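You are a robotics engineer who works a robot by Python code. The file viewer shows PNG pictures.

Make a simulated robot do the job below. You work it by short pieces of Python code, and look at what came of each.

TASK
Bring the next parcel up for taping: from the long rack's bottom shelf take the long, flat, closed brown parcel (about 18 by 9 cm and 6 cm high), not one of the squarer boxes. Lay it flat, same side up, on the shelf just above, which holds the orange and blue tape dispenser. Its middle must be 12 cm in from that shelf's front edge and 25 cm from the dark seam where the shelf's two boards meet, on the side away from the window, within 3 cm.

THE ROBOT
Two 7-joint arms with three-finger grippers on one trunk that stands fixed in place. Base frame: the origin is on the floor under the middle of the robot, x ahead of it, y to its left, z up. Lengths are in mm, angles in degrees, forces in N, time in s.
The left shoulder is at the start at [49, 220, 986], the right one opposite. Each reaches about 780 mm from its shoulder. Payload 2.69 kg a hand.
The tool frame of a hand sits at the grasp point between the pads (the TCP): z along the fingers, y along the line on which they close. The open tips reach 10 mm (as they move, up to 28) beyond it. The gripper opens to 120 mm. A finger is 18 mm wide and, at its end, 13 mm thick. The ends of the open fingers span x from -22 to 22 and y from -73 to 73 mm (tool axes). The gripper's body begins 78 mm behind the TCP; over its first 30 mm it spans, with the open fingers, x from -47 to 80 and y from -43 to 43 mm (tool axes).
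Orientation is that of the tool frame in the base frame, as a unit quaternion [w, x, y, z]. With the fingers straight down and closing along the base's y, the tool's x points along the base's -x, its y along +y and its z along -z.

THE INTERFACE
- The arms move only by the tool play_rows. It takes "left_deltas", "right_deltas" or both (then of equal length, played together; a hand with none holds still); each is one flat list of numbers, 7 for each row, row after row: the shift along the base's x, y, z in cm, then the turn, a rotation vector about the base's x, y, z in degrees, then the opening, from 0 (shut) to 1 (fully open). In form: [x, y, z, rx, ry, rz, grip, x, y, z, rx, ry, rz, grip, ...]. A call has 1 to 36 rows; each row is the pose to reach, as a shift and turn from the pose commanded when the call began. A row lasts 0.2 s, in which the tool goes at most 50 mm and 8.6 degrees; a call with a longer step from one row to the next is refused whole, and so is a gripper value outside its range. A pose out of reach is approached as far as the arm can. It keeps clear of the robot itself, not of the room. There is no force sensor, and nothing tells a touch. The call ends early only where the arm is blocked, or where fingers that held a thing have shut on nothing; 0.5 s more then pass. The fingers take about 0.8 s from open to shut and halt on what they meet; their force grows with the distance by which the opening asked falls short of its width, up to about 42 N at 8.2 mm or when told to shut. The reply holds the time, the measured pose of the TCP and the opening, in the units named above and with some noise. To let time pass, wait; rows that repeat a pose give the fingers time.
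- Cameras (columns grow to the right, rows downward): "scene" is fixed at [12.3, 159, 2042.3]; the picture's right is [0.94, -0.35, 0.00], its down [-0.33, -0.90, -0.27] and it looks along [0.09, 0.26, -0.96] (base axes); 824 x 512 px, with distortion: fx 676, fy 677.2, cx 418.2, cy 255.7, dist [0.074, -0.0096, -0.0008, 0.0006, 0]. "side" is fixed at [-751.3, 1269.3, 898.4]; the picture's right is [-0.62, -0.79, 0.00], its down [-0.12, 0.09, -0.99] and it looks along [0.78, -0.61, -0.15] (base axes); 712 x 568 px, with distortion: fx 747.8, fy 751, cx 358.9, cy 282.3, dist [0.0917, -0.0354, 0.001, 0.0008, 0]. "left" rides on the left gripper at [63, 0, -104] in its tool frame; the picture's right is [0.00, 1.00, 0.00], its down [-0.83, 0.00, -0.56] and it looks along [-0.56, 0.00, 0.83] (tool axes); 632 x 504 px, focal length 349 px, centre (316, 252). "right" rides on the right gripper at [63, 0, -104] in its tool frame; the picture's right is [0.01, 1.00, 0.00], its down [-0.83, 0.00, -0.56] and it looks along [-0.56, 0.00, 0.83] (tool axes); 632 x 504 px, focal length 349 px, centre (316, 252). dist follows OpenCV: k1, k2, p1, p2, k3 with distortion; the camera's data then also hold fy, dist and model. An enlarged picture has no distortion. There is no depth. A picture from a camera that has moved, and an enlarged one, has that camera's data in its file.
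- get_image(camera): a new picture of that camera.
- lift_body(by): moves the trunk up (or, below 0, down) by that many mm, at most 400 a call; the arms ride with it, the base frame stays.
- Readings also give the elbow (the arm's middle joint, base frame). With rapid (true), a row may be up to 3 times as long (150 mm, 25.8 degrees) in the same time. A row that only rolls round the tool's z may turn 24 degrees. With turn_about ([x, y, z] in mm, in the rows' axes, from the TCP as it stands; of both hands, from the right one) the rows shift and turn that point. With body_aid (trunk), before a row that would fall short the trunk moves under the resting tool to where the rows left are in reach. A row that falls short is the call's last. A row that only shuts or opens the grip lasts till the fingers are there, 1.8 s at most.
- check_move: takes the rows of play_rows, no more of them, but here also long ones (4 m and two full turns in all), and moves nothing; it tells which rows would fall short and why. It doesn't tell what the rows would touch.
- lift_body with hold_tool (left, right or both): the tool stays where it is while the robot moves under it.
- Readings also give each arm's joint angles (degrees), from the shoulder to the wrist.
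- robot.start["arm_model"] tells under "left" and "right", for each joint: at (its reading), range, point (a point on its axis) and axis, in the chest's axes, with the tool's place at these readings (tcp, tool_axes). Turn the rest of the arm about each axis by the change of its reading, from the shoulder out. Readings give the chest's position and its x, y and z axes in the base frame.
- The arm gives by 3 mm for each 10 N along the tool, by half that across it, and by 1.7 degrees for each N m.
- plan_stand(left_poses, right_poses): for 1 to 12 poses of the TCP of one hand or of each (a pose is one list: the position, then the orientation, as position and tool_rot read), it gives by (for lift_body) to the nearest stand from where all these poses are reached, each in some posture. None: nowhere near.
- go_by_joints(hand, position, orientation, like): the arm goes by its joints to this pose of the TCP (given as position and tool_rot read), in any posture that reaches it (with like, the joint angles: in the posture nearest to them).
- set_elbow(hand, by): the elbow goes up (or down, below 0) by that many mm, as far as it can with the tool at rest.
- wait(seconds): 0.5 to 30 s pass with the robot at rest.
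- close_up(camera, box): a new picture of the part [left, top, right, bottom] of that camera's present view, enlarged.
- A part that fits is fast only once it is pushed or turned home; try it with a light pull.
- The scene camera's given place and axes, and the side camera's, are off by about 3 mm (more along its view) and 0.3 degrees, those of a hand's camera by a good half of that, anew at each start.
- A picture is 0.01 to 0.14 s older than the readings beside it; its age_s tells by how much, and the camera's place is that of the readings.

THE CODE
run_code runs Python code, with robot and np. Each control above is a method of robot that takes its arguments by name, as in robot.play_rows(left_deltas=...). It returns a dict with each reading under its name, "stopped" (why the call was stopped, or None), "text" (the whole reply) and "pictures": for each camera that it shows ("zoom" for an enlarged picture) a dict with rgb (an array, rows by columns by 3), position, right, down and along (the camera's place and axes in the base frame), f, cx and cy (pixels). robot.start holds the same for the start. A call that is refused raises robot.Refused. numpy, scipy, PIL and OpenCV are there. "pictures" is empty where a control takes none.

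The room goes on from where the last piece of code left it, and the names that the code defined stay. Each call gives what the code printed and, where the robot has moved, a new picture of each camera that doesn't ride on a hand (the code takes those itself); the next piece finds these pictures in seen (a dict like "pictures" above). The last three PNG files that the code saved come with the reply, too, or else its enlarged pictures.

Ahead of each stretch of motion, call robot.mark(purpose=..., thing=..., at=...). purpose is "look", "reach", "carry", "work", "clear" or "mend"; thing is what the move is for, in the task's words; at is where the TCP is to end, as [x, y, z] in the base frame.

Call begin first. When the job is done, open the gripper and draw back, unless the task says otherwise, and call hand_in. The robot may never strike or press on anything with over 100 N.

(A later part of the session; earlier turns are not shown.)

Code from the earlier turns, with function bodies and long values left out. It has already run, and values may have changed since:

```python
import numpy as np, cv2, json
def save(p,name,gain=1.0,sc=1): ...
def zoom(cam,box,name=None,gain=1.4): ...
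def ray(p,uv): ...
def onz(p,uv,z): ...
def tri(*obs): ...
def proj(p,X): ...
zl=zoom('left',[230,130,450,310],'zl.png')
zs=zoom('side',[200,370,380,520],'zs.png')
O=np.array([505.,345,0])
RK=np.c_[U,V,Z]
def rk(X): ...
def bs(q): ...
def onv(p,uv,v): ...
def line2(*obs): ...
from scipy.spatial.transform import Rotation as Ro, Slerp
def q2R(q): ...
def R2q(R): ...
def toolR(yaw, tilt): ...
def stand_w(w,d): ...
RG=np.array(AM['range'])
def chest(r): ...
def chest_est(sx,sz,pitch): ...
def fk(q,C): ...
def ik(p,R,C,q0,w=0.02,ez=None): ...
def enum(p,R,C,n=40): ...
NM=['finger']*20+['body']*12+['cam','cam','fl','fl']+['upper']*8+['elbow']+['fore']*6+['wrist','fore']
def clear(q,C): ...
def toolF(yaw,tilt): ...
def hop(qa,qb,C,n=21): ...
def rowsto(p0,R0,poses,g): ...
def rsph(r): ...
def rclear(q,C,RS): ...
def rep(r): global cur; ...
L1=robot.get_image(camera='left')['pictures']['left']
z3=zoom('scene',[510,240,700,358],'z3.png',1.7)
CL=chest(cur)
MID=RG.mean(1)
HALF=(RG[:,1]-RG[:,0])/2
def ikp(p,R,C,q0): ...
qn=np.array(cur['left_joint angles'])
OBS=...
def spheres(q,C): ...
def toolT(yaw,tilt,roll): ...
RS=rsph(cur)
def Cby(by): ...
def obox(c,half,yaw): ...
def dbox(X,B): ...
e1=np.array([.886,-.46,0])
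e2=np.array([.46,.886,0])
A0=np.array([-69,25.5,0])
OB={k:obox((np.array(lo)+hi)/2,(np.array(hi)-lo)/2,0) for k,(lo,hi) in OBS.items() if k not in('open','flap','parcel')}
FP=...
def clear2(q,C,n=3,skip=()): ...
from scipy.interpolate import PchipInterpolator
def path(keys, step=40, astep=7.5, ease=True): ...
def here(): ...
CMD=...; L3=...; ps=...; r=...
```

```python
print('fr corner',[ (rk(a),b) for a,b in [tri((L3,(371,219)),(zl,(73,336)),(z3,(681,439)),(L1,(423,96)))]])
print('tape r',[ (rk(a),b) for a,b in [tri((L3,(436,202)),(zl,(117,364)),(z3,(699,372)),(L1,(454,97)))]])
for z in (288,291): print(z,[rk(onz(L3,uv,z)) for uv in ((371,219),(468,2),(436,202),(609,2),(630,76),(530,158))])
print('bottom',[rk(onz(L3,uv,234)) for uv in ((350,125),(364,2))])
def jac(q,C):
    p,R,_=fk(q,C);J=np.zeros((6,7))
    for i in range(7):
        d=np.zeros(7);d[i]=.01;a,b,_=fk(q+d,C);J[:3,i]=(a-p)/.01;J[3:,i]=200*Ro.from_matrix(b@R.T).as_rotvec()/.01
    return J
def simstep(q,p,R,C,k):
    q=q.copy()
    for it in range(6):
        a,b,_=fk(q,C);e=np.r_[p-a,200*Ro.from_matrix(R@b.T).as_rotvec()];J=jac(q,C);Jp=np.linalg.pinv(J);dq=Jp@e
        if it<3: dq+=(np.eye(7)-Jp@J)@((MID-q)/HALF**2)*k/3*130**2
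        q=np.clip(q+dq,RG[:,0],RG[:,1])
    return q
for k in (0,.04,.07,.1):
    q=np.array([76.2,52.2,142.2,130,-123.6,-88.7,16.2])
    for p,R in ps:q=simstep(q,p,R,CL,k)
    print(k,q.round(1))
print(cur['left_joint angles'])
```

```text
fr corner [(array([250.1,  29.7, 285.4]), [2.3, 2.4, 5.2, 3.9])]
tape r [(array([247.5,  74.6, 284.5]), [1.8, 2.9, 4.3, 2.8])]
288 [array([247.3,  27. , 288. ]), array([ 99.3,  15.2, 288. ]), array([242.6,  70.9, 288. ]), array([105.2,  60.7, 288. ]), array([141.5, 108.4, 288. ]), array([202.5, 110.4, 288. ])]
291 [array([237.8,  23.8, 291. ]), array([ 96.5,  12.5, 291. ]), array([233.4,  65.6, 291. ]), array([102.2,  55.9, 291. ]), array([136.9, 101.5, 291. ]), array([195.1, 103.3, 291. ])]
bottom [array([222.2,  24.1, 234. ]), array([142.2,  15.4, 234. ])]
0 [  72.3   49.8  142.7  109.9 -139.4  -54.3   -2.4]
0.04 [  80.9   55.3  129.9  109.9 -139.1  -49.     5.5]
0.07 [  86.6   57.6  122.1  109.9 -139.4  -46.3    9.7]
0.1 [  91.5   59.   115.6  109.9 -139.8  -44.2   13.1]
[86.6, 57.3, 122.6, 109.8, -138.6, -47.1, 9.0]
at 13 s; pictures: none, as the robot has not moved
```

```python
OB['parcel']=obox([160,64,260.5],[89,45.5,29],4.6);YAW=-39.9
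def sim(q,ps,C,k=.07,skip=(),show=True):
    for p,R in ps:
        q=simstep(q,p,R,C,k)
        if show:print('  ',rk(p).round(),q.round(),rk(fk(q,C)[2][3]).round(),clear2(q,C,skip=skip))
    return q
TILT=38;G=bs([160,64,269]);RGp=toolT(YAW,TILT,0)
pin=path([CMD,(bs([158,35,318]),toolT(YAW,42,13)),(bs([159,65,307]),toolT(YAW,41,8)),(bs([160,65,288]),toolT(YAW,39.5,3)),(G,RGp)])
q=sim(np.array(cur['left_joint angles']),pin,CL);print('close');q=sim(q,[(G,RGp)]*7,CL)
pout=path([(G,RGp),(bs([160,58,287]),toolT(YAW,TILT+2,3)),(bs([150,0,298]),toolT(YAW,TILT+5,10)),(bs([110,-75,308]),toolT(YAW,TILT+4,8)),(bs([20,-110,335]),toolT(YAW,TILT,0)),(bs([-40,-112,370]),toolT(YAW,TILT,0))])
print('out');q=sim(q,pout,CL,skip=('parcel',))
```

```text
[156.  -7. 318.] [  90.   58.  119.  106. -135.  -43.    6.] [-253.  -95.  516.] [(22, 'parcel', 'pad'), (72, 'low', 'pad'), (76, 'mid', 'upper')]
   [158.  29. 318.] [  96.   58.  115.   97. -123.  -39.   -3.] [-244.  -87.  528.] [(21, 'parcel', 'pad'), (58, 'low', 'pad'), (62, 'mid', 'upper')]
   [159.  63. 310.] [ 103.   56.  110.   84. -105.  -36.  -18.] [-225.  -80.  536.] [(13, 'parcel', 'pad'), (49, 'flap', 'cam'), (49, 'open', 'cam')]
   [160.  65. 287.] [105.  52. 106.  75. -91. -38. -28.] [-206.  -78.  534.] [(13, 'parcel', 'pad'), (34, 'low', 'pad'), (48, 'open', 'cam')]
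   [160.  64. 269.] [106.  50. 103.  69. -85. -38. -32.] [-194.  -78.  532.] [(10, 'parcel', 'finger'), (14, 'low', 'pad'), (46, 'flap', 'wrist')]
close
   [160.  64. 269.] [108.  50.  99.  69. -82. -36. -33.] [-193.  -76.  537.] [(10, 'parcel', 'finger'), (14, 'low', 'pad'), (46, 'flap', 'wrist')]
   [160.  64. 269.] [110.  50.  96.  69. -80. -35. -33.] [-192.  -74.  542.] [(10, 'parcel', 'finger'), (14, 'low', 'pad'), (43, 'mid', 'upper')]
   [160.  64. 269.] [112.  50.  93.  69. -79. -34. -33.] [-191.  -73.  546.] [(10, 'parcel', 'finger'), (14, 'low', 'pad'), (39, 'mid', 'upper')]
   [160.  64. 269.] [113.  50.  90.  69. -77. -33. -34.] [-190.  -72.  550.] [(10, 'parcel', 'finger'), (14, 'low', 'pad'), (35, 'mid', 'upper')]
   [160.  64. 269.] [115.  50.  88.  69. -75. -32. -34.] [-188.  -71.  554.] [(10, 'parcel', 'finger'), (14, 'low', 'pad'), (32, 'mid', 'upper')]
   [160.  64. 269.] [116.  50.  85.  69. -73. -31. -35.] [-187.  -70.  557.] [(10, 'parcel', 'finger'), (14, 'low', 'pad'), (29, 'mid', 'upper')]
   [160.  64. 269.] [117.  50.  83.  69. -72. -30. -35.] [-186.  -69.  560.] [(10, 'parcel', 'finger'), (14, 'low', 'pad'), (26, 'mid', 'upper')]
out
   [160.  59. 286.] [122.  53.  78.  77. -77. -25. -28.] [-198.  -65.  576.] [(15, 'mid', 'upper'), (34, 'low', 'pad'), (51, 'flap', 'cam')]
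   [156.  25. 295.] [ 129.   57.   66.   92. -114.  -17.   10.] [-214.  -63.  598.] [(6, 'mid', 'upper'), (42, 'low', 'pad'), (63, 'flap', 'cam')]
   [146. -11. 300.] [ 123.   61.   73.  103. -136.  -24.   27.] [-239.  -69.  586.] [(14, 'mid', 'upper'), (54, 'low', 'pad'), (71, 'open', 'cam')]
   [131. -45. 303.] [ 118.   65.   78.  113. -143.  -29.   33.] [-259.  -75.  581.] [(22, 'mid', 'upper'), (57, 'low', 'pad'), (82, 'open', 'cam')]
   [109. -76. 308.] [ 115.   69.   80.  121. -147.  -33.   36.] [-281.  -82.  582.] [(28, 'mid', 'upper'), (61, 'low', 'pad'), (97, 'open', 'cam')]
   [ 78. -95. 316.] [ 116.   76.   79.  127. -142.  -33.   33.] [-309.  -92.  594.] [(35, 'mid', 'upper'), (67, 'low', 'pad'), (103, 'open', 'finger')]
   [  43. -105.  327.] [ 118.   83.   78.  131. -131.  -32.   24.] [-340. -108.  609.] [(46, 'mid', 'fore'), (74, 'low', 'pad'), (80, 'open', 'finger')]
   [   8. -112.  340.] [ 119.   92.   78.  136. -123.  -31.   15.] [-374. -133.  624.] [(57, 'mid', 'fore'), (67, 'open', 'finger'), (88, 'flap', 'finger')]
   [ -24. -113.  359.] [ 118.  101.   80.  139. -112.  -31.    3.] [-404. -164.  640.] [(67, 'open', 'pad'), (76, 'mid', 'fore'), (88, 'flap', 'finger')]
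   [ -40. -112.  370.] [ 116.  106.   83.  140. -105.  -30.   -5.] [-417. -180.  651.] [(64, 'open', 'pad'), (81, 'mid', 'wrist'), (90, 'flap', 'finger')]
at 13 s; pictures: none, as the robot has not moved
```

```python
robot.mark(purpose='reach',thing='long flat brown parcel',at=[float(x) for x in G])
rows=rowsto(*CMD,pin,1);c=robot.check_move(left_deltas=rows)['text'];print(c)
if 'every row is in reach' in c:
    r=robot.play_rows(left_deltas=rows);rep(r);CMD=pin[-1];print(clear2(np.array(r['left_joint angles']),chest(r),5), Ro.from_matrix(here()[1]@RGp.T).as_rotvec(degrees=True))
    L4=robot.get_image(camera='left')['pictures']['left'];save(L4,'l.png',1.4);z1=zoom('side',[250,340,400,470],'z1.png',1.7);z3b=zoom('scene',[560,260,700,358],'z3.png',1.7)
```

```text
every row is in reach
stopped stopped in row 5 (left hand): the arm was blocked; the commanded pose is now the measured one t 15.1 tcp [675.8, 285.2, 303.3] rk [163.7  77.1 303.3] w 120.5
 q [  99.5   50.3  118.7   75.  -100.7  -43.   -26.7] elbow rk [-204.3  -84.1  517.6] chest [116.6, 0.2, 650.3] pitch 47.6 [-6.0, 432.0]
 clear [(-10, 'parcel', 'finger'), (15, 'open', 'cam')] right 205 [ 141.9 -288.3  580.8] z axis [ 0.544 -0.342 -0.766]
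[(-2, 'parcel', 'pad'), (47, 'open', 'cam'), (48, 'low', 'pad'), (51, 'flap', 'cam'), (63, 'mid', 'fore')] [ 3.52398347 -5.00869332  0.56224362]
at 15 s; pictures: scene, side, l.png, z1.png, z3.png
```

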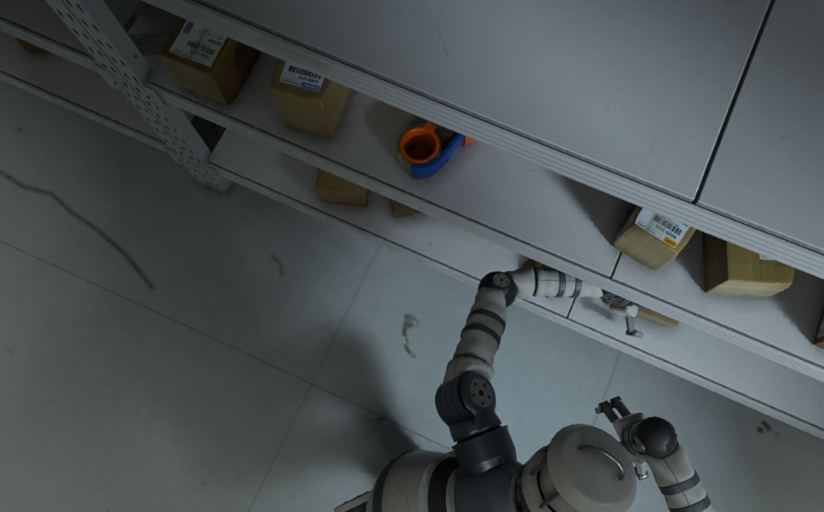

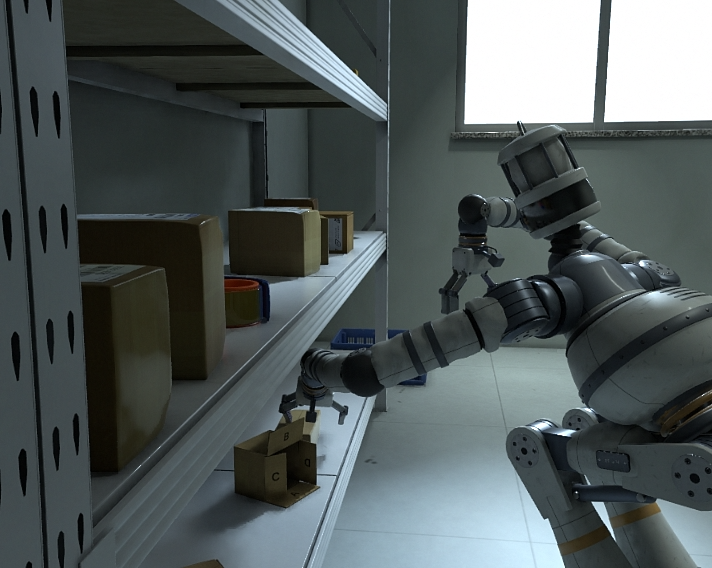

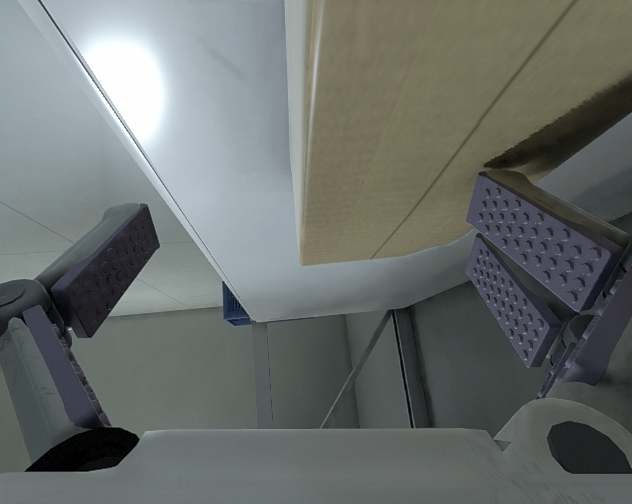

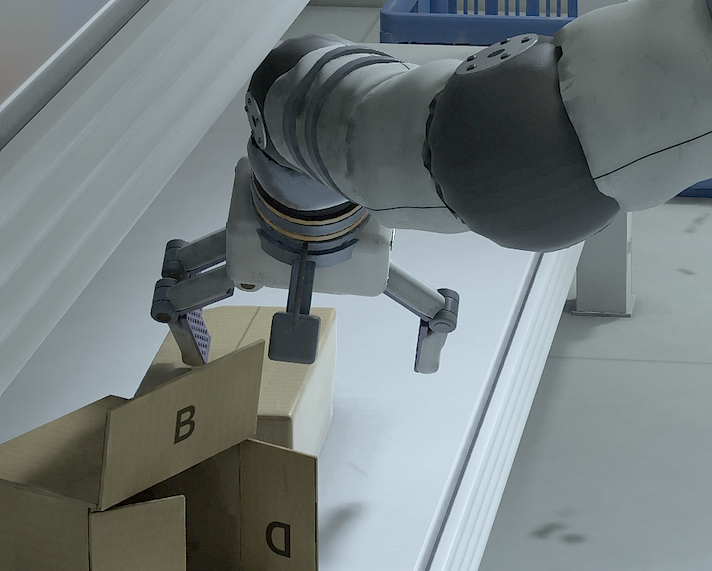

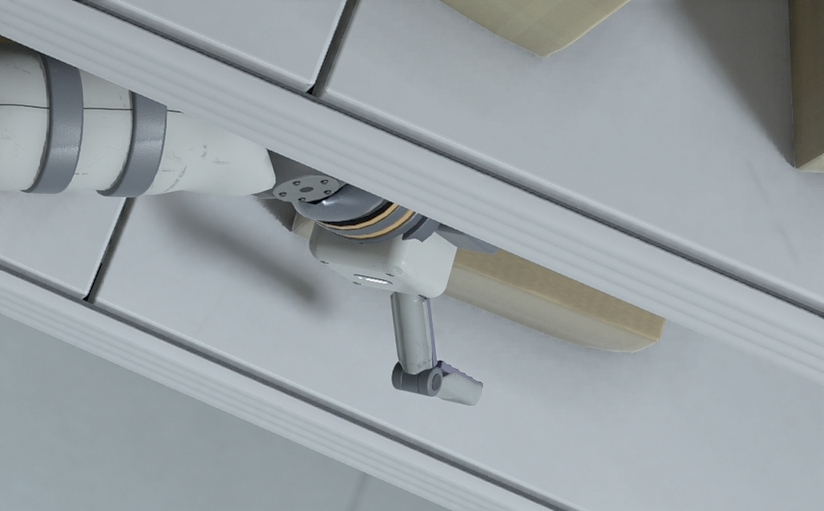

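```python
print(r['text'])
for z in (286,288,291): print(z,[rk(onz(L4,uv,z)) for uv in ((302,264),(318,2),(371,258),(574,2),(630,110),(540,181))])
print('tri fr',[(rk(a),b) for a,b in [tri((L4,(302,264)),(z1,(335,308)),(z3b,(657,341)))]])
print('tri tape',[(rk(a),b) for a,b in [tri((L4,(371,258)),(z1,(259,307)))]])
print('tri fl bottom',rk(onz(z3b,(292,232),233)),rk(onz(z1,(291,417),290)))
print('open box B tip now',rk(onz(z1,(263,340),378.6)),'before',rk(onz(zs,(410,182),378.6)))
p,R=here();im=z1['rgb'].copy()
for uv in proj(z1,p+FP@R.T): cv2.circle(im,tuple(int(x) for x in uv),2,(255,0,0),-1)
save(im,'z1.png',1.7,2)
R4=zoom('right',[380,120,632,380],'r.png')
```

```text
time_s: 15.1
left_position: [675.8, 285.2, 303.3]
left_tool_rot: [0.335, 0.332, 0.879, -0.068]
left_width: 120.5
left_joint angles: [99.5, 50.3, 118.7, 75.0, -100.7, -43.0, -26.7]
left_elbow: [300.3, 428.2, 517.6]
right_position: [404.1, 39.9, 580.8]
right_tool_rot: [0.003, 0.0, 1.0, -0.001]
right_width: 119.9
right_joint angles: [162.4, 6.9, 96.9, 97.5, 115.6, 96.0, -86.6]
right_elbow: [391.4, -228.3, 760.8]
left joints allow a turn about the tool's z of: [140.0, -200.0]
trunk travel left (down, up): [-6.0, 432.0]
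chest position: [116.6, 0.2, 650.3]
chest axes: [[0.6739, 0.0001, -0.7388], [0.0, 1.0, 0.0002], [0.7388, -0.0001, 0.6739]]
stopped in row 5 (left hand): the arm was blocked; the commanded pose is now the measured one
286 [array([265.9,  79.4, 286. ]), array([ 93.4,  73.4, 286. ]), array([264.5, 124.5, 286. ]), array([ 93. , 120.8, 286. ]), array([124. , 165.3, 286. ]), array([165.8, 169.5, 286. ])]
288 [array([258.3,  78.8, 288. ]), array([ 91.8,  73.1, 288. ]), array([256.9, 122.4, 288. ]), array([ 91.5, 118.8, 288. ]), array([121.4, 161.7, 288. ]), array([161.7, 165.7, 288. ])]
291 [array([246.8,  78. , 291. ]), array([ 89.5,  72.5, 291. ]), array([245.6, 119.1, 291. ]), array([ 89.2, 115.7, 291. ]), array([117.5, 156.3, 291. ]), array([155.5, 160.1, 291. ])]
tri fr [(array([262.8,  79.6, 288.8]), [2.0, 2.8, 3.1])]
tri tape [(array([256. , 120.9, 289.8]), [1.8, 1.8])]
tri fl bottom [ 87.3  77.2 233. ] [ 85.8  71.3 290. ]
open box B tip now [-50.8  59.9 378.6] before [-51.2  59.5 378.6]
at 15 s; pictures: z1.png, r.png
```

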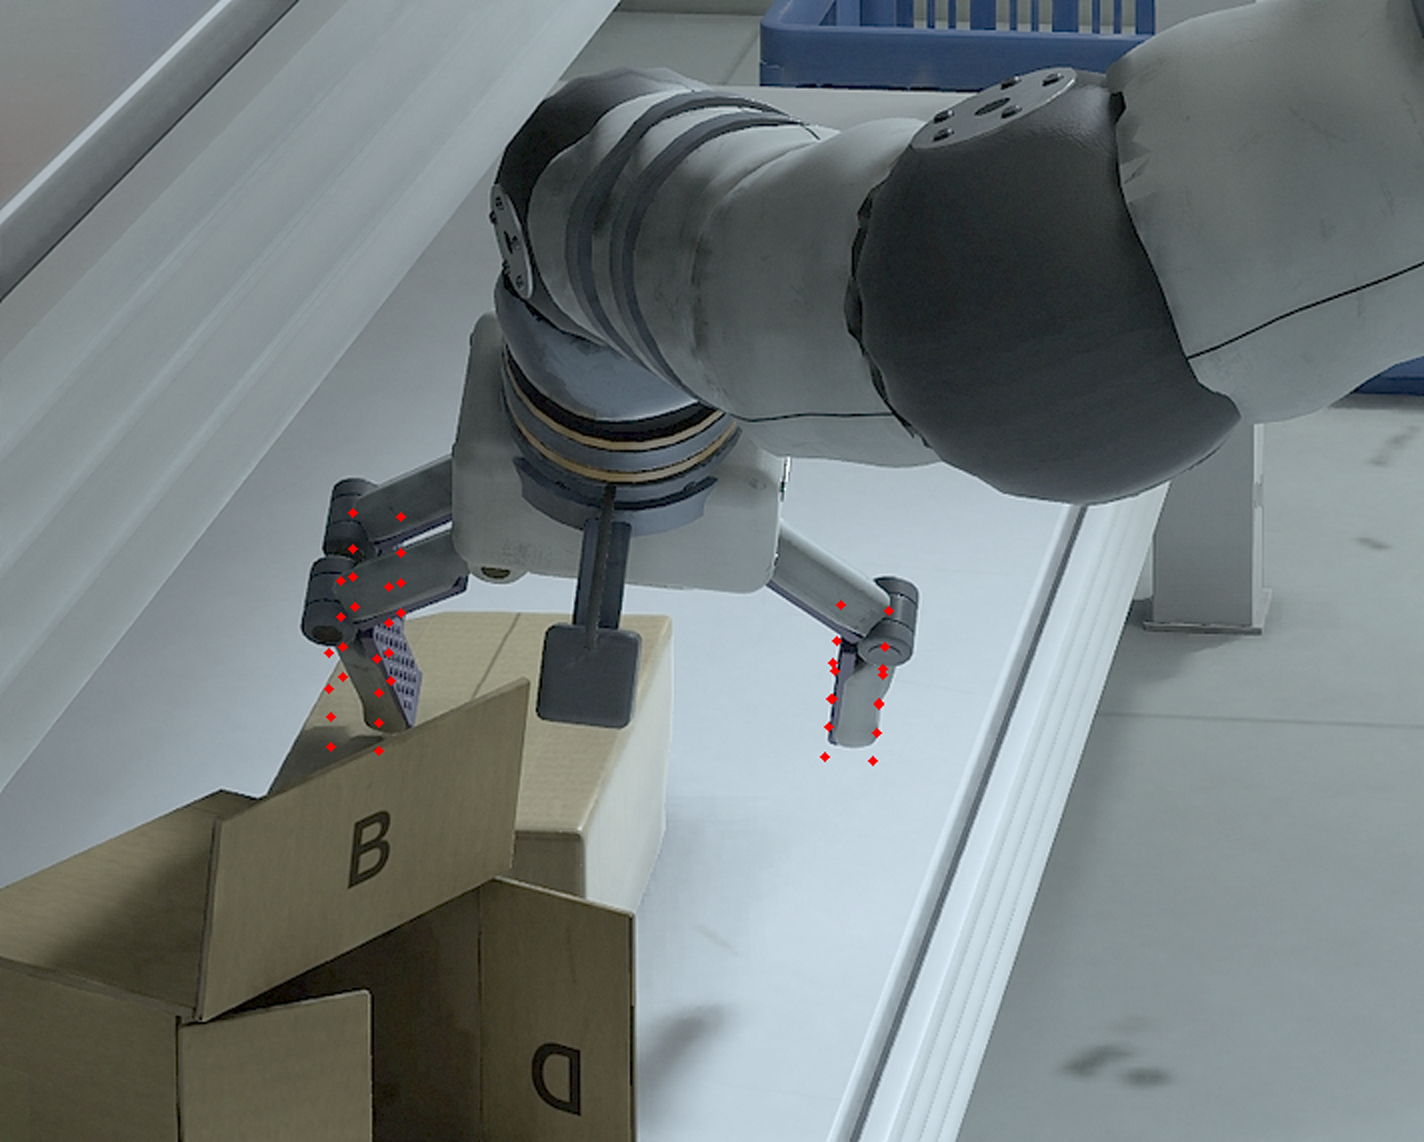

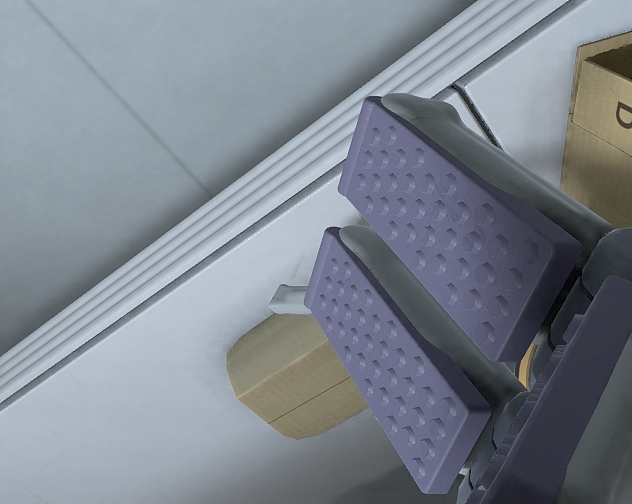

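```python
OB['parcel']=obox([172,120,260.5],[89,45.5,29],2);YAW=-42.5
CMD=here();p0=rk(CMD[0])
HOV=(bs([174,120,326]),toolT(YAW,38,0));G=bs([174,120,269]);RGp=toolT(YAW,38,0)
pm=[(bs(p0+[0,-2,12]),CMD[1]),(bs(p0+[0,-1,26]),CMD[1]),(bs([166,87,336]),toolT(-40.3,39.5,4.5)),(bs([169,101,336]),toolT(-41.3,39,3)),(bs([172,114,332]),toolT(-42.1,38.4,1)),HOV]
q=sim(np.array(cur['left_joint angles']),pm,CL)
pd=[(bs([174,120,z]),RGp) for z in (317,303,289,277,269)]
print('down');q=sim(q,pd,CL);print('close');q=sim(q,[(G,RGp)]*6,CL)
print(robot.check_move(left_deltas=rowsto(*CMD,pm+pd,1))['text'])
```

```text
[164.  75. 315.] [ 103.   52.  114.   78. -100.  -42.  -23.] [-210.  -79.  532.] [(10, 'parcel', 'pad'), (50, 'mid', 'fore'), (50, 'open', 'cam')]
   [164.  76. 329.] [107.  54. 110.  79. -98. -42. -22.] [-212.  -75.  545.] [(24, 'parcel', 'pad'), (36, 'mid', 'fore'), (51, 'flap', 'cam')]
   [166.  87. 336.] [111.  53. 108.  74. -91. -44. -29.] [-202.  -72.  553.] [(27, 'mid', 'fore'), (30, 'parcel', 'pad'), (51, 'flap', 'cam')]
   [169. 101. 336.] [114.  50. 105.  66. -83. -45. -37.] [-186.  -70.  557.] [(22, 'mid', 'fore'), (28, 'parcel', 'pad'), (49, 'open', 'cam')]
   [172. 114. 332.] [116.  46. 103.  56. -75. -48. -45.] [-164.  -69.  559.] [(20, 'mid', 'fore'), (24, 'parcel', 'pad'), (44, 'open', 'cam')]
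   [174. 120. 326.] [117.  43. 101.  49. -70. -50. -50.] [-148.  -70.  560.] [(19, 'mid', 'fore'), (21, 'parcel', 'pad'), (40, 'open', 'cam')]
down
   [174. 120. 317.] [118.  42.  97.  48. -67. -48. -52.] [-145.  -71.  560.] [(16, 'parcel', 'pad'), (21, 'mid', 'fore'), (36, 'open', 'cam')]
   [174. 120. 303.] [118.  41.  95.  45. -63. -47. -55.] [-139.  -73.  556.] [(14, 'parcel', 'pad'), (26, 'mid', 'fore'), (33, 'open', 'cam')]
   [174. 120. 289.] [117.  39.  93.  42. -59. -45. -58.] [-132.  -76.  551.] [(14, 'parcel', 'pad'), (32, 'open', 'cam'), (33, 'mid', 'fore')]
   [174. 120. 277.] [116.  38.  91.  39. -56. -45. -62.] [-124.  -78.  546.] [(14, 'parcel', 'pad'), (22, 'low', 'pad'), (32, 'open', 'cam')]
   [174. 120. 269.] [116.  36.  89.  36. -52. -44. -64.] [-118.  -81.  543.] [(10, 'parcel', 'finger'), (14, 'low', 'pad'), (32, 'open', 'cam')]
close
   [174. 120. 269.] [117.  36.  86.  36. -50. -44. -65.] [-118.  -80.  545.] [(10, 'parcel', 'finger'), (14, 'low', 'pad'), (32, 'open', 'cam')]
   [174. 120. 269.] [118.  36.  84.  36. -47. -43. -65.] [-117.  -80.  547.] [(10, 'parcel', 'finger'), (14, 'low', 'pad'), (32, 'open', 'cam')]
   [174. 120. 269.] [118.  36.  82.  36. -45. -43. -66.] [-116.  -79.  549.] [(10, 'parcel', 'finger'), (14, 'low', 'pad'), (32, 'open', 'cam')]
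   [174. 120. 269.] [119.  36.  80.  36. -43. -43. -67.] [-116.  -79.  551.] [(10, 'parcel', 'finger'), (14, 'low', 'pad'), (32, 'open', 'cam')]
   [174. 120. 269.] [120.  36.  78.  36. -41. -42. -67.] [-115.  -78.  552.] [(10, 'parcel', 'finger'), (14, 'low', 'pad'), (32, 'open', 'cam')]
   [174. 120. 269.] [120.  36.  76.  36. -39. -42. -68.] [-114.  -78.  553.] [(10, 'parcel', 'finger'), (14, 'low', 'pad'), (32, 'open', 'cam')]
every row is in reach
at 15 s; pictures: scene, side
```

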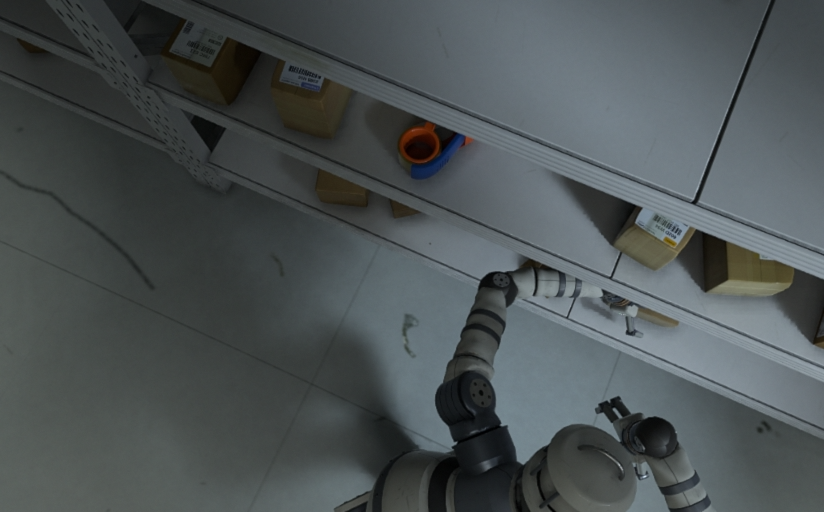

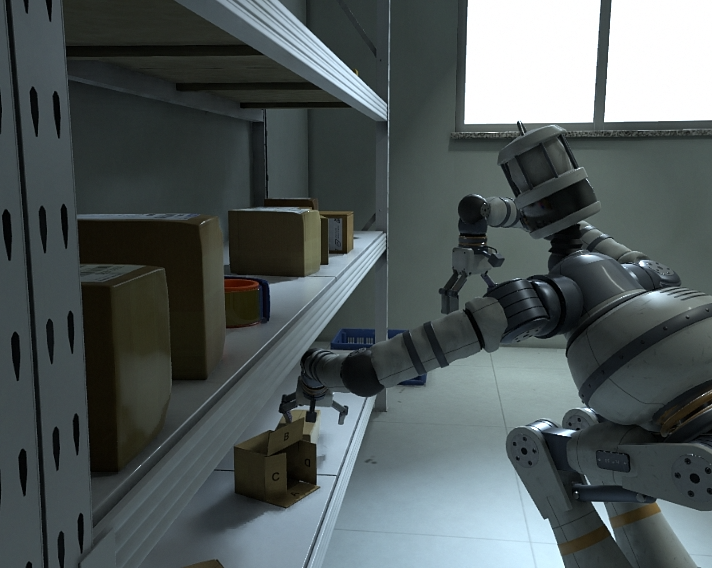

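```python
HOV=(bs([171,120,325]),toolT(YAW,38,0));G=bs([171,120,269])
pm=pm[:2]+[(bs([165,87,334]),toolT(-40.3,39.5,4.5)),(bs([167,101,334]),toolT(-41.3,39,3)),(bs([170,114,330]),toolT(-42.1,38.4,1)),HOV]
robot.mark(purpose='mend',thing='long flat brown parcel',at=[float(x) for x in HOV[0]])
r=robot.play_rows(left_deltas=rowsto(*CMD,pm,1));rep(r);CMD=pm[-1]
def rep2(): print(clear2(np.array(cur['left_joint angles']),chest(cur),5),'err',((here()[0]-CMD[0])@RK).round(1),(Ro.from_matrix(here()[1]@CMD[1].T).as_rotvec(degrees=True)@RK).round(1))
rep2()
L5=robot.get_image(camera='left')['pictures']['left'];save(L5,'l.png',1.4);z1=zoom('side',[240,320,410,470],'z1.png',1.7)
```

```text
stopped None t 16.7 tcp [710.7, 309.4, 325.1] rk [171.7 118.8 325.1] w 120.2
 q [108.7  40.2 123.2  48.1 -86.1 -58.2 -49.4] elbow rk [-145.9  -82.8  534.3] chest [116.9, 0.3, 650.0] pitch 47.6 [-6.0, 432.0]
 clear [(17, 'parcel', 'finger'), (30, 'open', 'cam')] right 192 [ 141.9 -288.1  580.6] z axis [ 0.441 -0.43  -0.788]
[(19, 'parcel', 'pad'), (38, 'open', 'cam'), (40, 'mid', 'fore'), (67, 'flap', 'cam'), (69, 'low', 'pad')] err [ 0.7 -1.2  0.1] [-1.2 -0.1 -0.3]
at 17 s; pictures: scene, side, l.png, z1.png
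```

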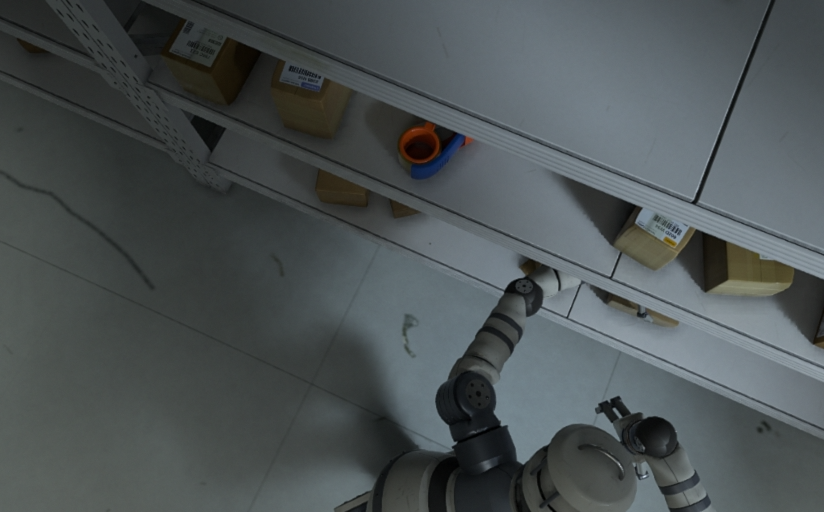

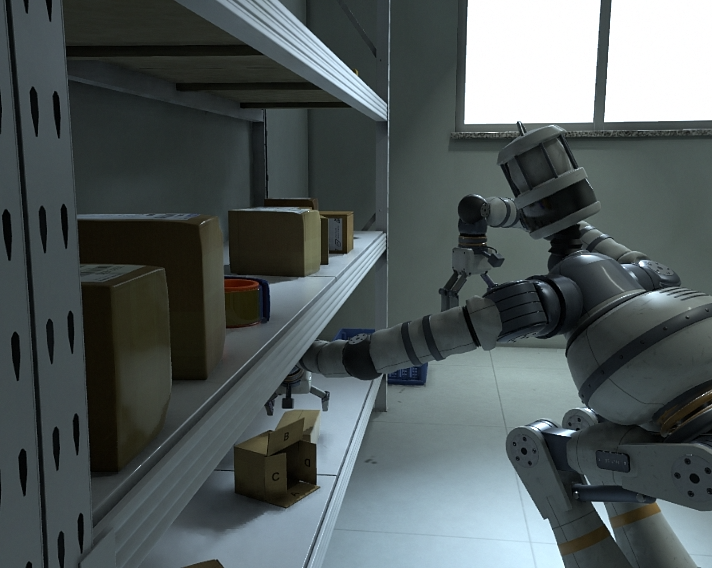

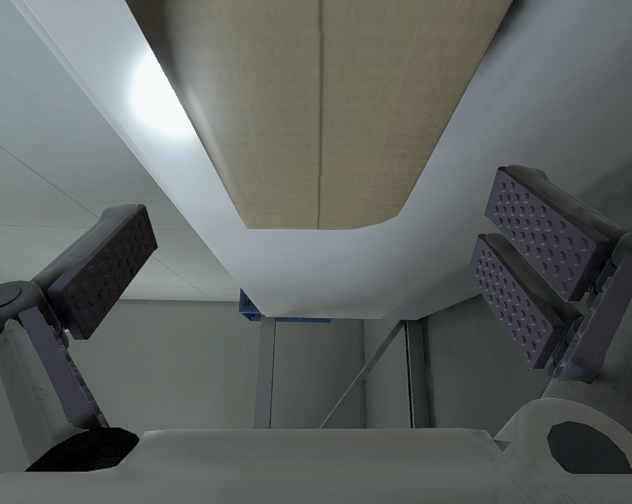

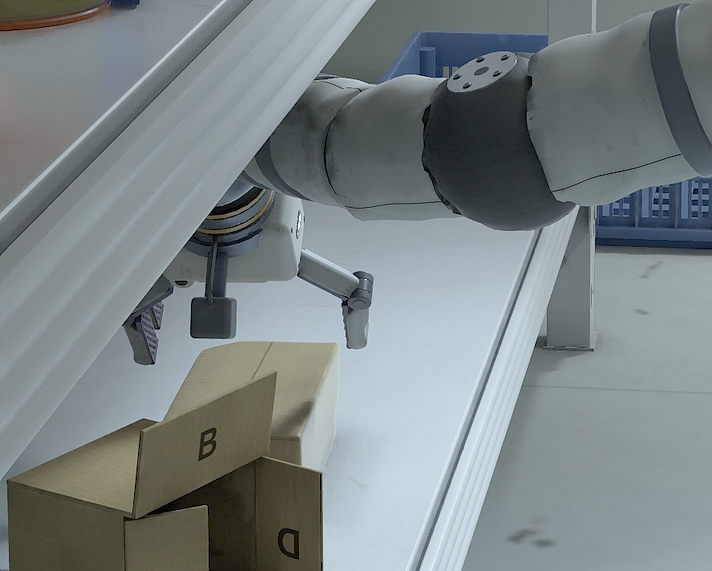

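```python
print([rk(onz(L5,uv,289)) for uv in ((248,228),(126,2),(318,229),(320,2),(398,215),(511,2))])
pd=[(bs([171,120.5,z]),RGp) for z in (318,305,292,280,273,269)];G=pd[-1][0]
robot.mark(purpose='reach',thing='long flat brown parcel',at=[float(x) for x in G])
r=robot.play_rows(left_deltas=rowsto(*CMD,pd,1));rep(r);CMD=pd[-1];rep2()
L6=robot.get_image(camera='left')['pictures']['left'];save(L6,'l.png',1.4);z1=zoom('side',[240,320,410,470],'z1.png',1.7)
```

```text
[array([255.2,  78.6, 289. ]), array([116.6,  72.4, 289. ]), array([254.2, 121.1, 289. ]), array([114.9, 117.2, 289. ]), array([230.9, 164.2, 289. ]), array([113.3, 160.5, 289. ])]
stopped None t 18.4 tcp [711.0, 308.4, 268.7] rk [172.6 118.3 268.7] w 120.2
 q [106.8  33.2 122.9  33.5 -82.  -54.7 -61. ] elbow rk [-113.9  -92.7  513.6] chest [116.9, 0.3, 650.0] pitch 47.6 [-6.0, 432.0]
 clear [(-11, 'parcel', 'finger'), (16, 'low', 'finger')] right 178 [ 141.9 -288.1  580.6] z axis [ 0.435 -0.428 -0.792]
[(9, 'parcel', 'finger'), (11, 'low', 'pad'), (30, 'open', 'cam'), (49, 'flap', 'fore'), (68, 'mid', 'fore')] err [ 1.6 -2.2 -0.3] [-1.4  0.3 -0.2]
at 18 s; pictures: scene, side, l.png, z1.png
```

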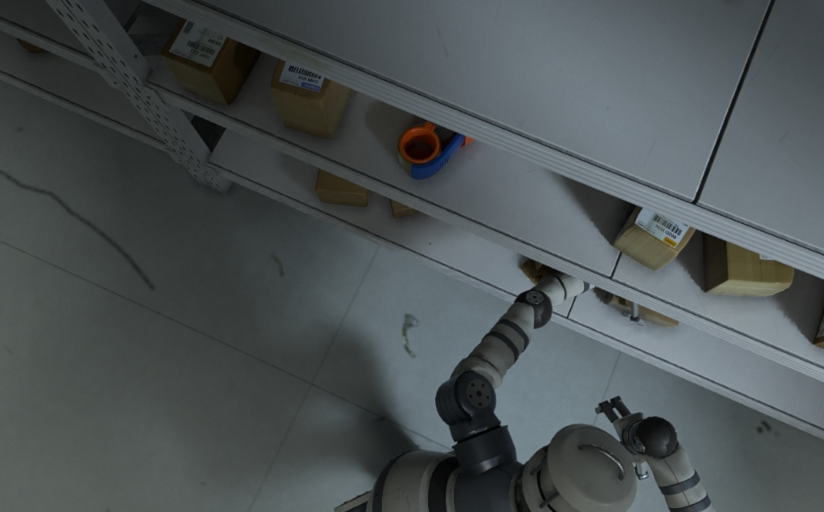

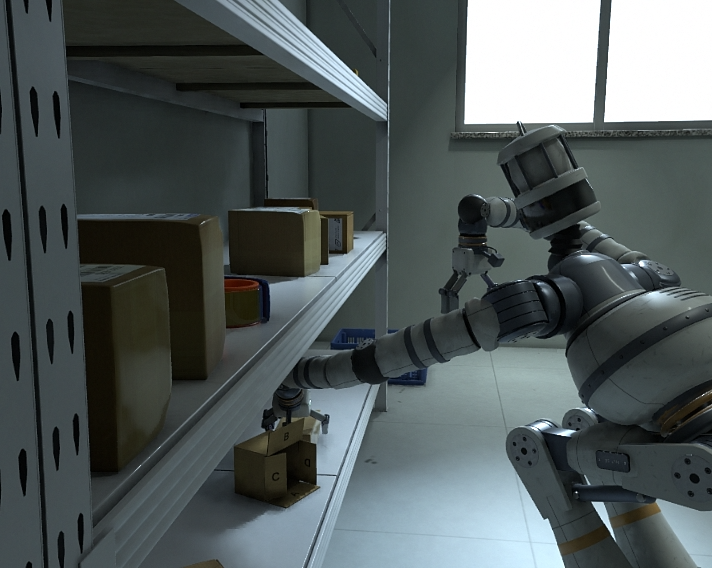

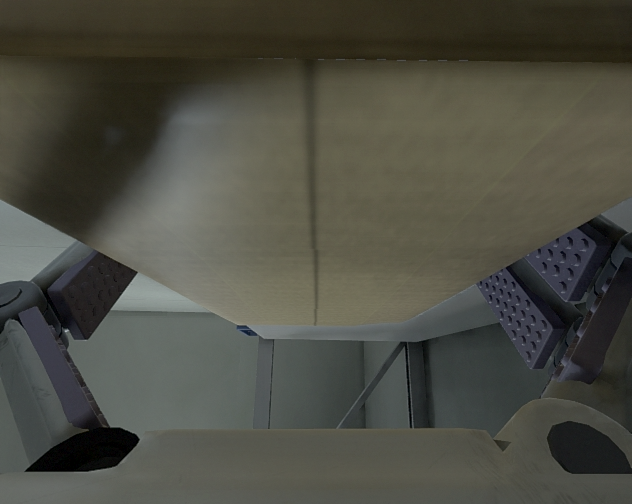

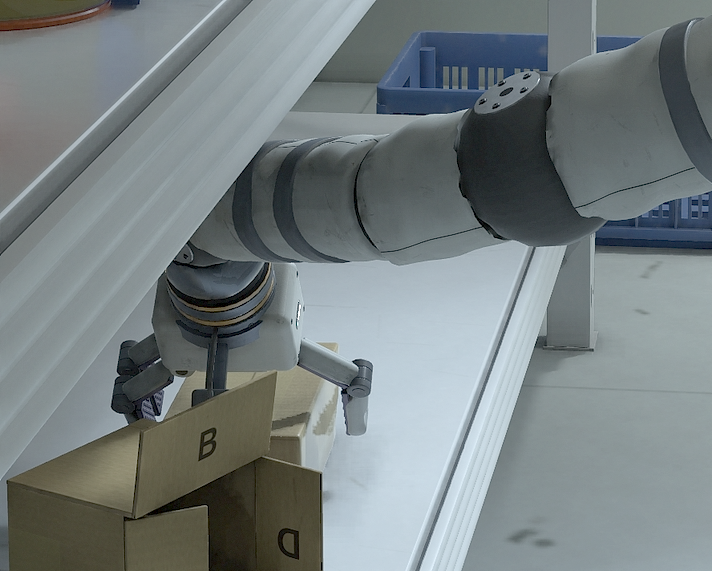

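```python
GR=0.64
r=robot.play_rows(left_deltas=[0,0,0,0,0,0,GR]);rep(r);rep2();GRASP=here()
L7=robot.get_image(camera='left')['pictures']['left'];save(L7,'l.png',1.4);z1=zoom('side',[240,320,410,470],'z1.png',1.7)
```

```text
stopped None t 19.6 tcp [710.9, 308.6, 269.1] rk [172.4 118.4 269.1] w 90.3
 q [106.8  33.3 122.9  33.6 -82.  -54.7 -61. ] elbow rk [-113.9  -92.7  513.6] chest [116.9, 0.3, 650.0] pitch 47.6 [-6.0, 432.0]
 clear [(-11, 'parcel', 'finger'), (16, 'low', 'finger')] right 178 [ 142.  -288.1  580.6] z axis [ 0.44  -0.427 -0.79 ]
[(9, 'parcel', 'finger'), (12, 'low', 'pad'), (30, 'open', 'cam'), (49, 'flap', 'fore'), (67, 'mid', 'fore')] err [ 1.4 -2.1  0.1] [-1.2  0.2 -0. ]
at 20 s; pictures: scene, side, l.png, z1.png
```

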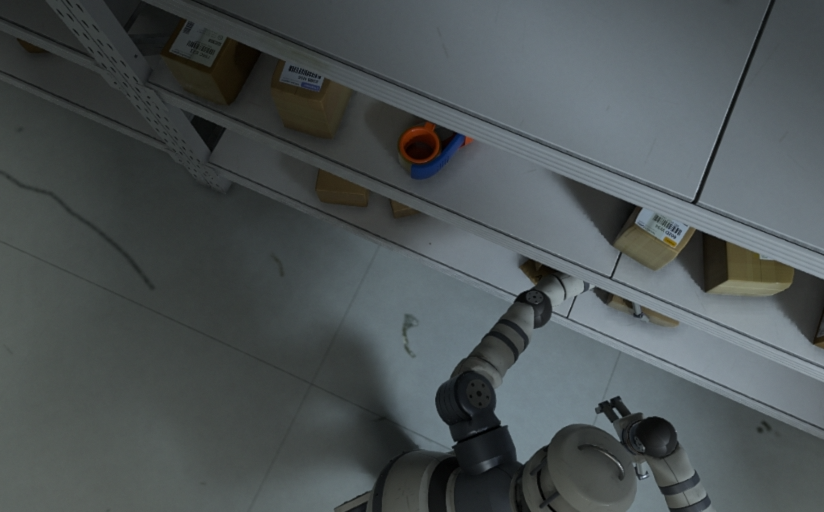

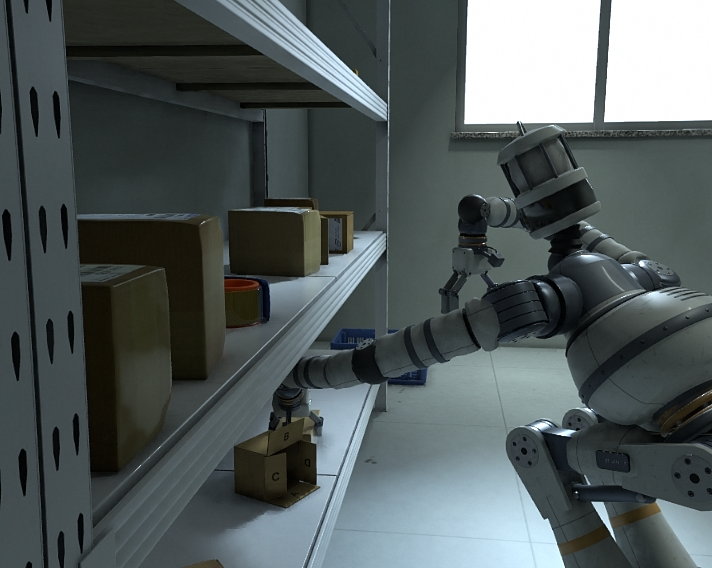

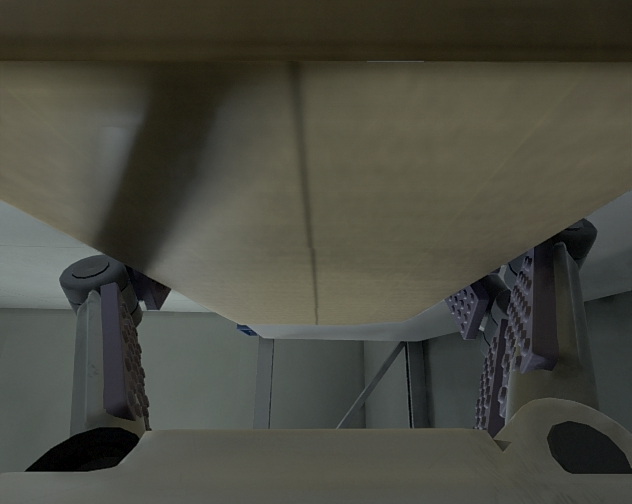

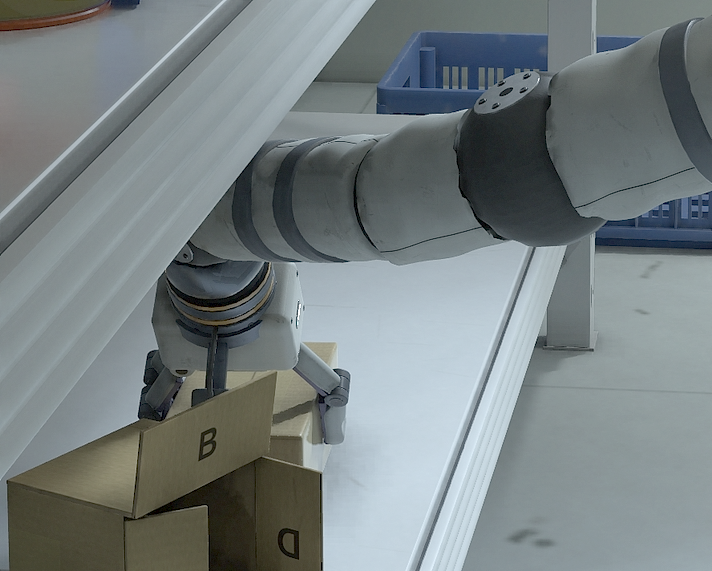

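```python
# parcel in the tool frame
print('near top edge',rk(onz(L7,(294,62),289)),'far',rk(onz(L7,(316,324),289)))
B=OB.pop('parcel');g=np.array([(x,y,z) for x in np.linspace(-1,1,5) for y in(-1,0,1) for z in(-1,1)])*B[1]
PW=np.array([bs(x) for x in (g@B[2].T+np.array([171,117,260.5]))]);PT_=(PW-GRASP[0])@GRASP[1]
def pclear(p,R):
    X=(p+PT_@R.T-O)@RK;return sorted((round(dbox(X,B).min()),k) for k,B in OB.items())[:2]
pout=[(bs([171,120,277]),RGp),(bs([171,116,292]),RGp)]
pout+=path([pout[-1],(bs([170,95,307]),RGp),(bs([160,20,310]),toolT(YAW,38,3)),(bs([125,-60,316]),toolT(YAW,38,4)),(bs([60,-108,350]),toolT(YAW,38,2)),(bs([-30,-118,420]),RGp)],step=27)
for k in (.02,.07):
    q=np.array(cur['left_joint angles'])
    for p,R in pout:
        q=simstep(q,p,R,CL,k);print(k,rk(p).round(),q.round(),rk(fk(q,CL)[2][3]).round(),clear2(q,CL,2),pclear(p,R)[0],rclear(q,CL,RS))
for by in (350,300,250,200,150,100,50,20):
    C=Cby(by);p=pout[-1][0]+[0,0,350-by];q,e=ikp(p,RGp,C,q);print(by,q.round(),rk(fk(q,C)[2][3]).round(),clear2(q,C,2),pclear(p,RGp)[0])
print(robot.check_move(left_deltas=rowsto(*CMD,pout,GR))['text'])
```

```text
near top edge [ 79.9 114.4 289. ] far [255.  121.2 289. ]
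0.02 [171. 120. 277.] [107.  36. 121.  40. -82. -53. -57.] [-130.  -88.  519.] [(22, 'low', 'pad'), (29, 'open', 'cam')] (4, 'low') 186
0.02 [171. 116. 292.] [107.  39. 118.  46. -82. -52. -52.] [-143.  -83.  525.] [(31, 'open', 'cam'), (37, 'low', 'pad')] (19, 'low') 192
0.02 [171. 106. 301.] [107.  43. 116.  53. -83. -51. -47.] [-158.  -80.  530.] [(36, 'open', 'cam'), (46, 'low', 'pad')] (28, 'low') 198
0.02 [169.  82. 308.] [107.  48. 112.  65. -86. -48. -38.] [-183.  -77.  535.] [(46, 'mid', 'fore'), (46, 'open', 'cam')] (35, 'low') 205
0.02 [167.  56. 309.] [107.  52. 109.  76. -91. -44. -28.] [-203.  -76.  540.] [(44, 'mid', 'fore'), (55, 'low', 'pad')] (35, 'low') 205
0.02 [162.  30. 310.] [107.  55. 105.  86. -98. -41. -18.] [-219.  -76.  545.] [(42, 'mid', 'upper'), (57, 'low', 'pad')] (35, 'low') 205
0.02 [155.   4. 311.] [ 107.   58.  103.   94. -105.  -40.   -9.] [-234.  -77.  550.] [(39, 'mid', 'upper'), (59, 'low', 'pad')] (39, 'low') 201
0.02 [148. -21. 312.] [ 106.   61.  102.  102. -112.  -39.   -1.] [-246.  -78.  553.] [(38, 'mid', 'upper'), (61, 'low', 'pad')] (41, 'low') 181
0.02 [137. -45. 314.] [ 105.   64.  101.  109. -118.  -40.    7.] [-259.  -81.  556.] [(38, 'mid', 'upper'), (63, 'low', 'pad')] (46, 'low') 165
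0.02 [120. -65. 317.] [ 104.   67.  101.  115. -123.  -40.   12.] [-276.  -85.  562.] [(39, 'mid', 'upper'), (66, 'low', 'pad')] (50, 'low') 157
0.02 [101. -81. 325.] [ 103.   71.  100.  121. -125.  -40.   15.] [-295.  -90.  571.] [(39, 'mid', 'upper'), (73, 'low', 'pad')] (59, 'low') 155
0.02 [ 81. -95. 336.] [ 103.   76.  100.  127. -125.  -40.   17.] [-314.  -97.  583.] [(41, 'mid', 'upper'), (84, 'low', 'pad')] (74, 'low') 155
0.02 [  62. -107.  349.] [ 103.   81.  100.  132. -124.  -39.   17.] [-333. -105.  597.] [(43, 'mid', 'fore'), (98, 'low', 'pad')] (90, 'low') 149
0.02 [  42. -116.  363.] [ 103.   86.  101.  136. -121.  -39.   16.] [-353. -116.  613.] [(47, 'mid', 'fore'), (98, 'open', 'finger')] (97, 'open') 147
0.02 [  21. -120.  378.] [ 104.   92.  101.  140. -115.  -37.   12.] [-373. -132.  631.] [(55, 'mid', 'fore'), (97, 'open', 'finger')] (100, 'open') 149
0.02 [  -0. -122.  394.] [ 105.   99.  102.  142. -107.  -36.    5.] [-392. -151.  649.] [(68, 'mid', 'fore'), (95, 'open', 'pad')] (103, 'open') 155
0.02 [ -20. -120.  411.] [106. 105. 104. 143. -97. -35.  -4.] [-409. -172.  667.] [(69, 'mid', 'wrist'), (91, 'open', 'pad')] (104, 'open') 163
0.02 [ -30. -118.  420.] [106. 108. 104. 143. -91. -35.  -9.] [-416. -184.  674.] [(65, 'mid', 'wrist'), (92, 'open', 'pad')] (106, 'open') 165
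0.07 [171. 120. 277.] [108.  37. 117.  40. -79. -52. -57.] [-130.  -86.  522.] [(22, 'low', 'pad'), (29, 'open', 'cam')] (4, 'low') 186
0.07 [171. 116. 292.] [110.  40. 111.  46. -76. -50. -53.] [-144.  -80.  533.] [(31, 'open', 'cam'), (37, 'low', 'pad')] (19, 'low') 192
0.07 [171. 106. 301.] [112.  44. 106.  53. -75. -48. -48.] [-158.  -75.  542.] [(36, 'open', 'cam'), (38, 'mid', 'fore')] (28, 'low') 198
0.07 [169.  82. 308.] [114.  49.  99.  65. -77. -43. -39.] [-182.  -70.  554.] [(29, 'mid', 'fore'), (46, 'open', 'cam')] (35, 'low') 205
0.07 [167.  56. 309.] [117.  53.  93.  76. -83. -37. -29.] [-199.  -68.  565.] [(22, 'mid', 'fore'), (55, 'low', 'pad')] (35, 'low') 205
0.07 [162.  30. 310.] [119.  56.  87.  86. -91. -33. -17.] [-213.  -67.  576.] [(16, 'mid', 'upper'), (57, 'low', 'pad')] (35, 'low') 205
0.07 [155.   4. 311.] [ 122.   59.   82.   94. -100.  -31.   -6.] [-225.  -67.  583.] [(13, 'mid', 'upper'), (59, 'low', 'pad')] (39, 'low') 201
0.07 [148. -21. 312.] [ 122.   61.   80.  102. -109.  -31.    4.] [-236.  -68.  587.] [(13, 'mid', 'upper'), (61, 'low', 'pad')] (41, 'low') 181
0.07 [137. -45. 314.] [ 122.   64.   80.  109. -118.  -33.   13.] [-249.  -71.  588.] [(16, 'mid', 'upper'), (63, 'low', 'pad')] (46, 'low') 165
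0.07 [120. -65. 317.] [ 120.   67.   81.  115. -124.  -34.   19.] [-267.  -76.  589.] [(20, 'mid', 'upper'), (66, 'low', 'pad')] (50, 'low') 157
0.07 [101. -81. 325.] [ 120.   71.   81.  121. -126.  -35.   21.] [-287.  -82.  594.] [(25, 'mid', 'upper'), (73, 'low', 'pad')] (59, 'low') 155
0.07 [ 81. -95. 336.] [ 120.   76.   81.  127. -126.  -36.   21.] [-308.  -90.  601.] [(32, 'mid', 'fore'), (84, 'low', 'pad')] (74, 'low') 155
0.07 [  62. -107.  349.] [ 120.   81.   82.  132. -125.  -37.   20.] [-329. -101.  609.] [(37, 'mid', 'fore'), (98, 'low', 'pad')] (90, 'low') 149
0.07 [  42. -116.  363.] [ 121.   86.   83.  136. -121.  -38.   17.] [-351. -115.  618.] [(45, 'mid', 'fore'), (98, 'open', 'finger')] (97, 'open') 147
0.07 [  21. -120.  378.] [ 121.   92.   84.  140. -115.  -38.   12.] [-374. -133.  628.] [(56, 'mid', 'fore'), (97, 'open', 'finger')] (100, 'open') 149
0.07 [  -0. -122.  394.] [ 122.   99.   87.  142. -107.  -38.    4.] [-396. -154.  638.] [(70, 'mid', 'fore'), (95, 'open', 'pad')] (103, 'open') 155
0.07 [ -20. -120.  411.] [121. 105.  90. 143. -97. -40.  -5.] [-414. -176.  648.] [(69, 'mid', 'wrist'), (91, 'open', 'pad')] (104, 'open') 163
0.07 [ -30. -118.  420.] [120. 107.  93. 143. -92. -40.  -9.] [-421. -187.  654.] [(65, 'mid', 'wrist'), (92, 'open', 'pad')] (106, 'open') 165
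350 [101. 108. 108. 143. -91. -34.  -9.] [-414. -182.  682.] [(65, 'mid', 'wrist'), (92, 'open', 'pad')] (106, 'open')
300 [102. 105. 107. 141. -91. -36.  -8.] [-418. -182.  721.] [(65, 'mid', 'body'), (121, 'flap', 'pad')] (128, 'mid')
250 [102. 103. 105. 139. -92. -39.  -8.] [-421. -182.  760.] [(45, 'mid', 'finger'), (134, 'b602', 'finger')] (87, 'mid')
200 [103. 100. 102. 137. -92. -40.  -7.] [-423. -182.  802.] [(24, 'mid', 'finger'), (103, 'b602', 'finger')] (61, 'mid')
150 [104.  98.  99. 135. -92. -42.  -7.] [-424. -182.  844.] [(24, 'mid', 'finger'), (89, 'b602', 'finger')] (59, 'mid')
100 [105.  95.  96. 132. -92. -43.  -7.] [-425. -183.  889.] [(33, 'mid', 'pad'), (88, 'b602', 'finger')] (58, 'mid')
50 [106.  93.  92. 130. -91. -44.  -7.] [-426. -184.  934.] [(45, 'mid', 'pad'), (88, 'b602', 'finger')] (60, 'mid')
20 [107.  92.  90. 129. -91. -44.  -7.] [-426. -184.  963.] [(69, 'mid', 'pad'), (88, 'b602', 'finger')] (74, 'mid')
every row is in reach
at 20 s; pictures: scene, side
```

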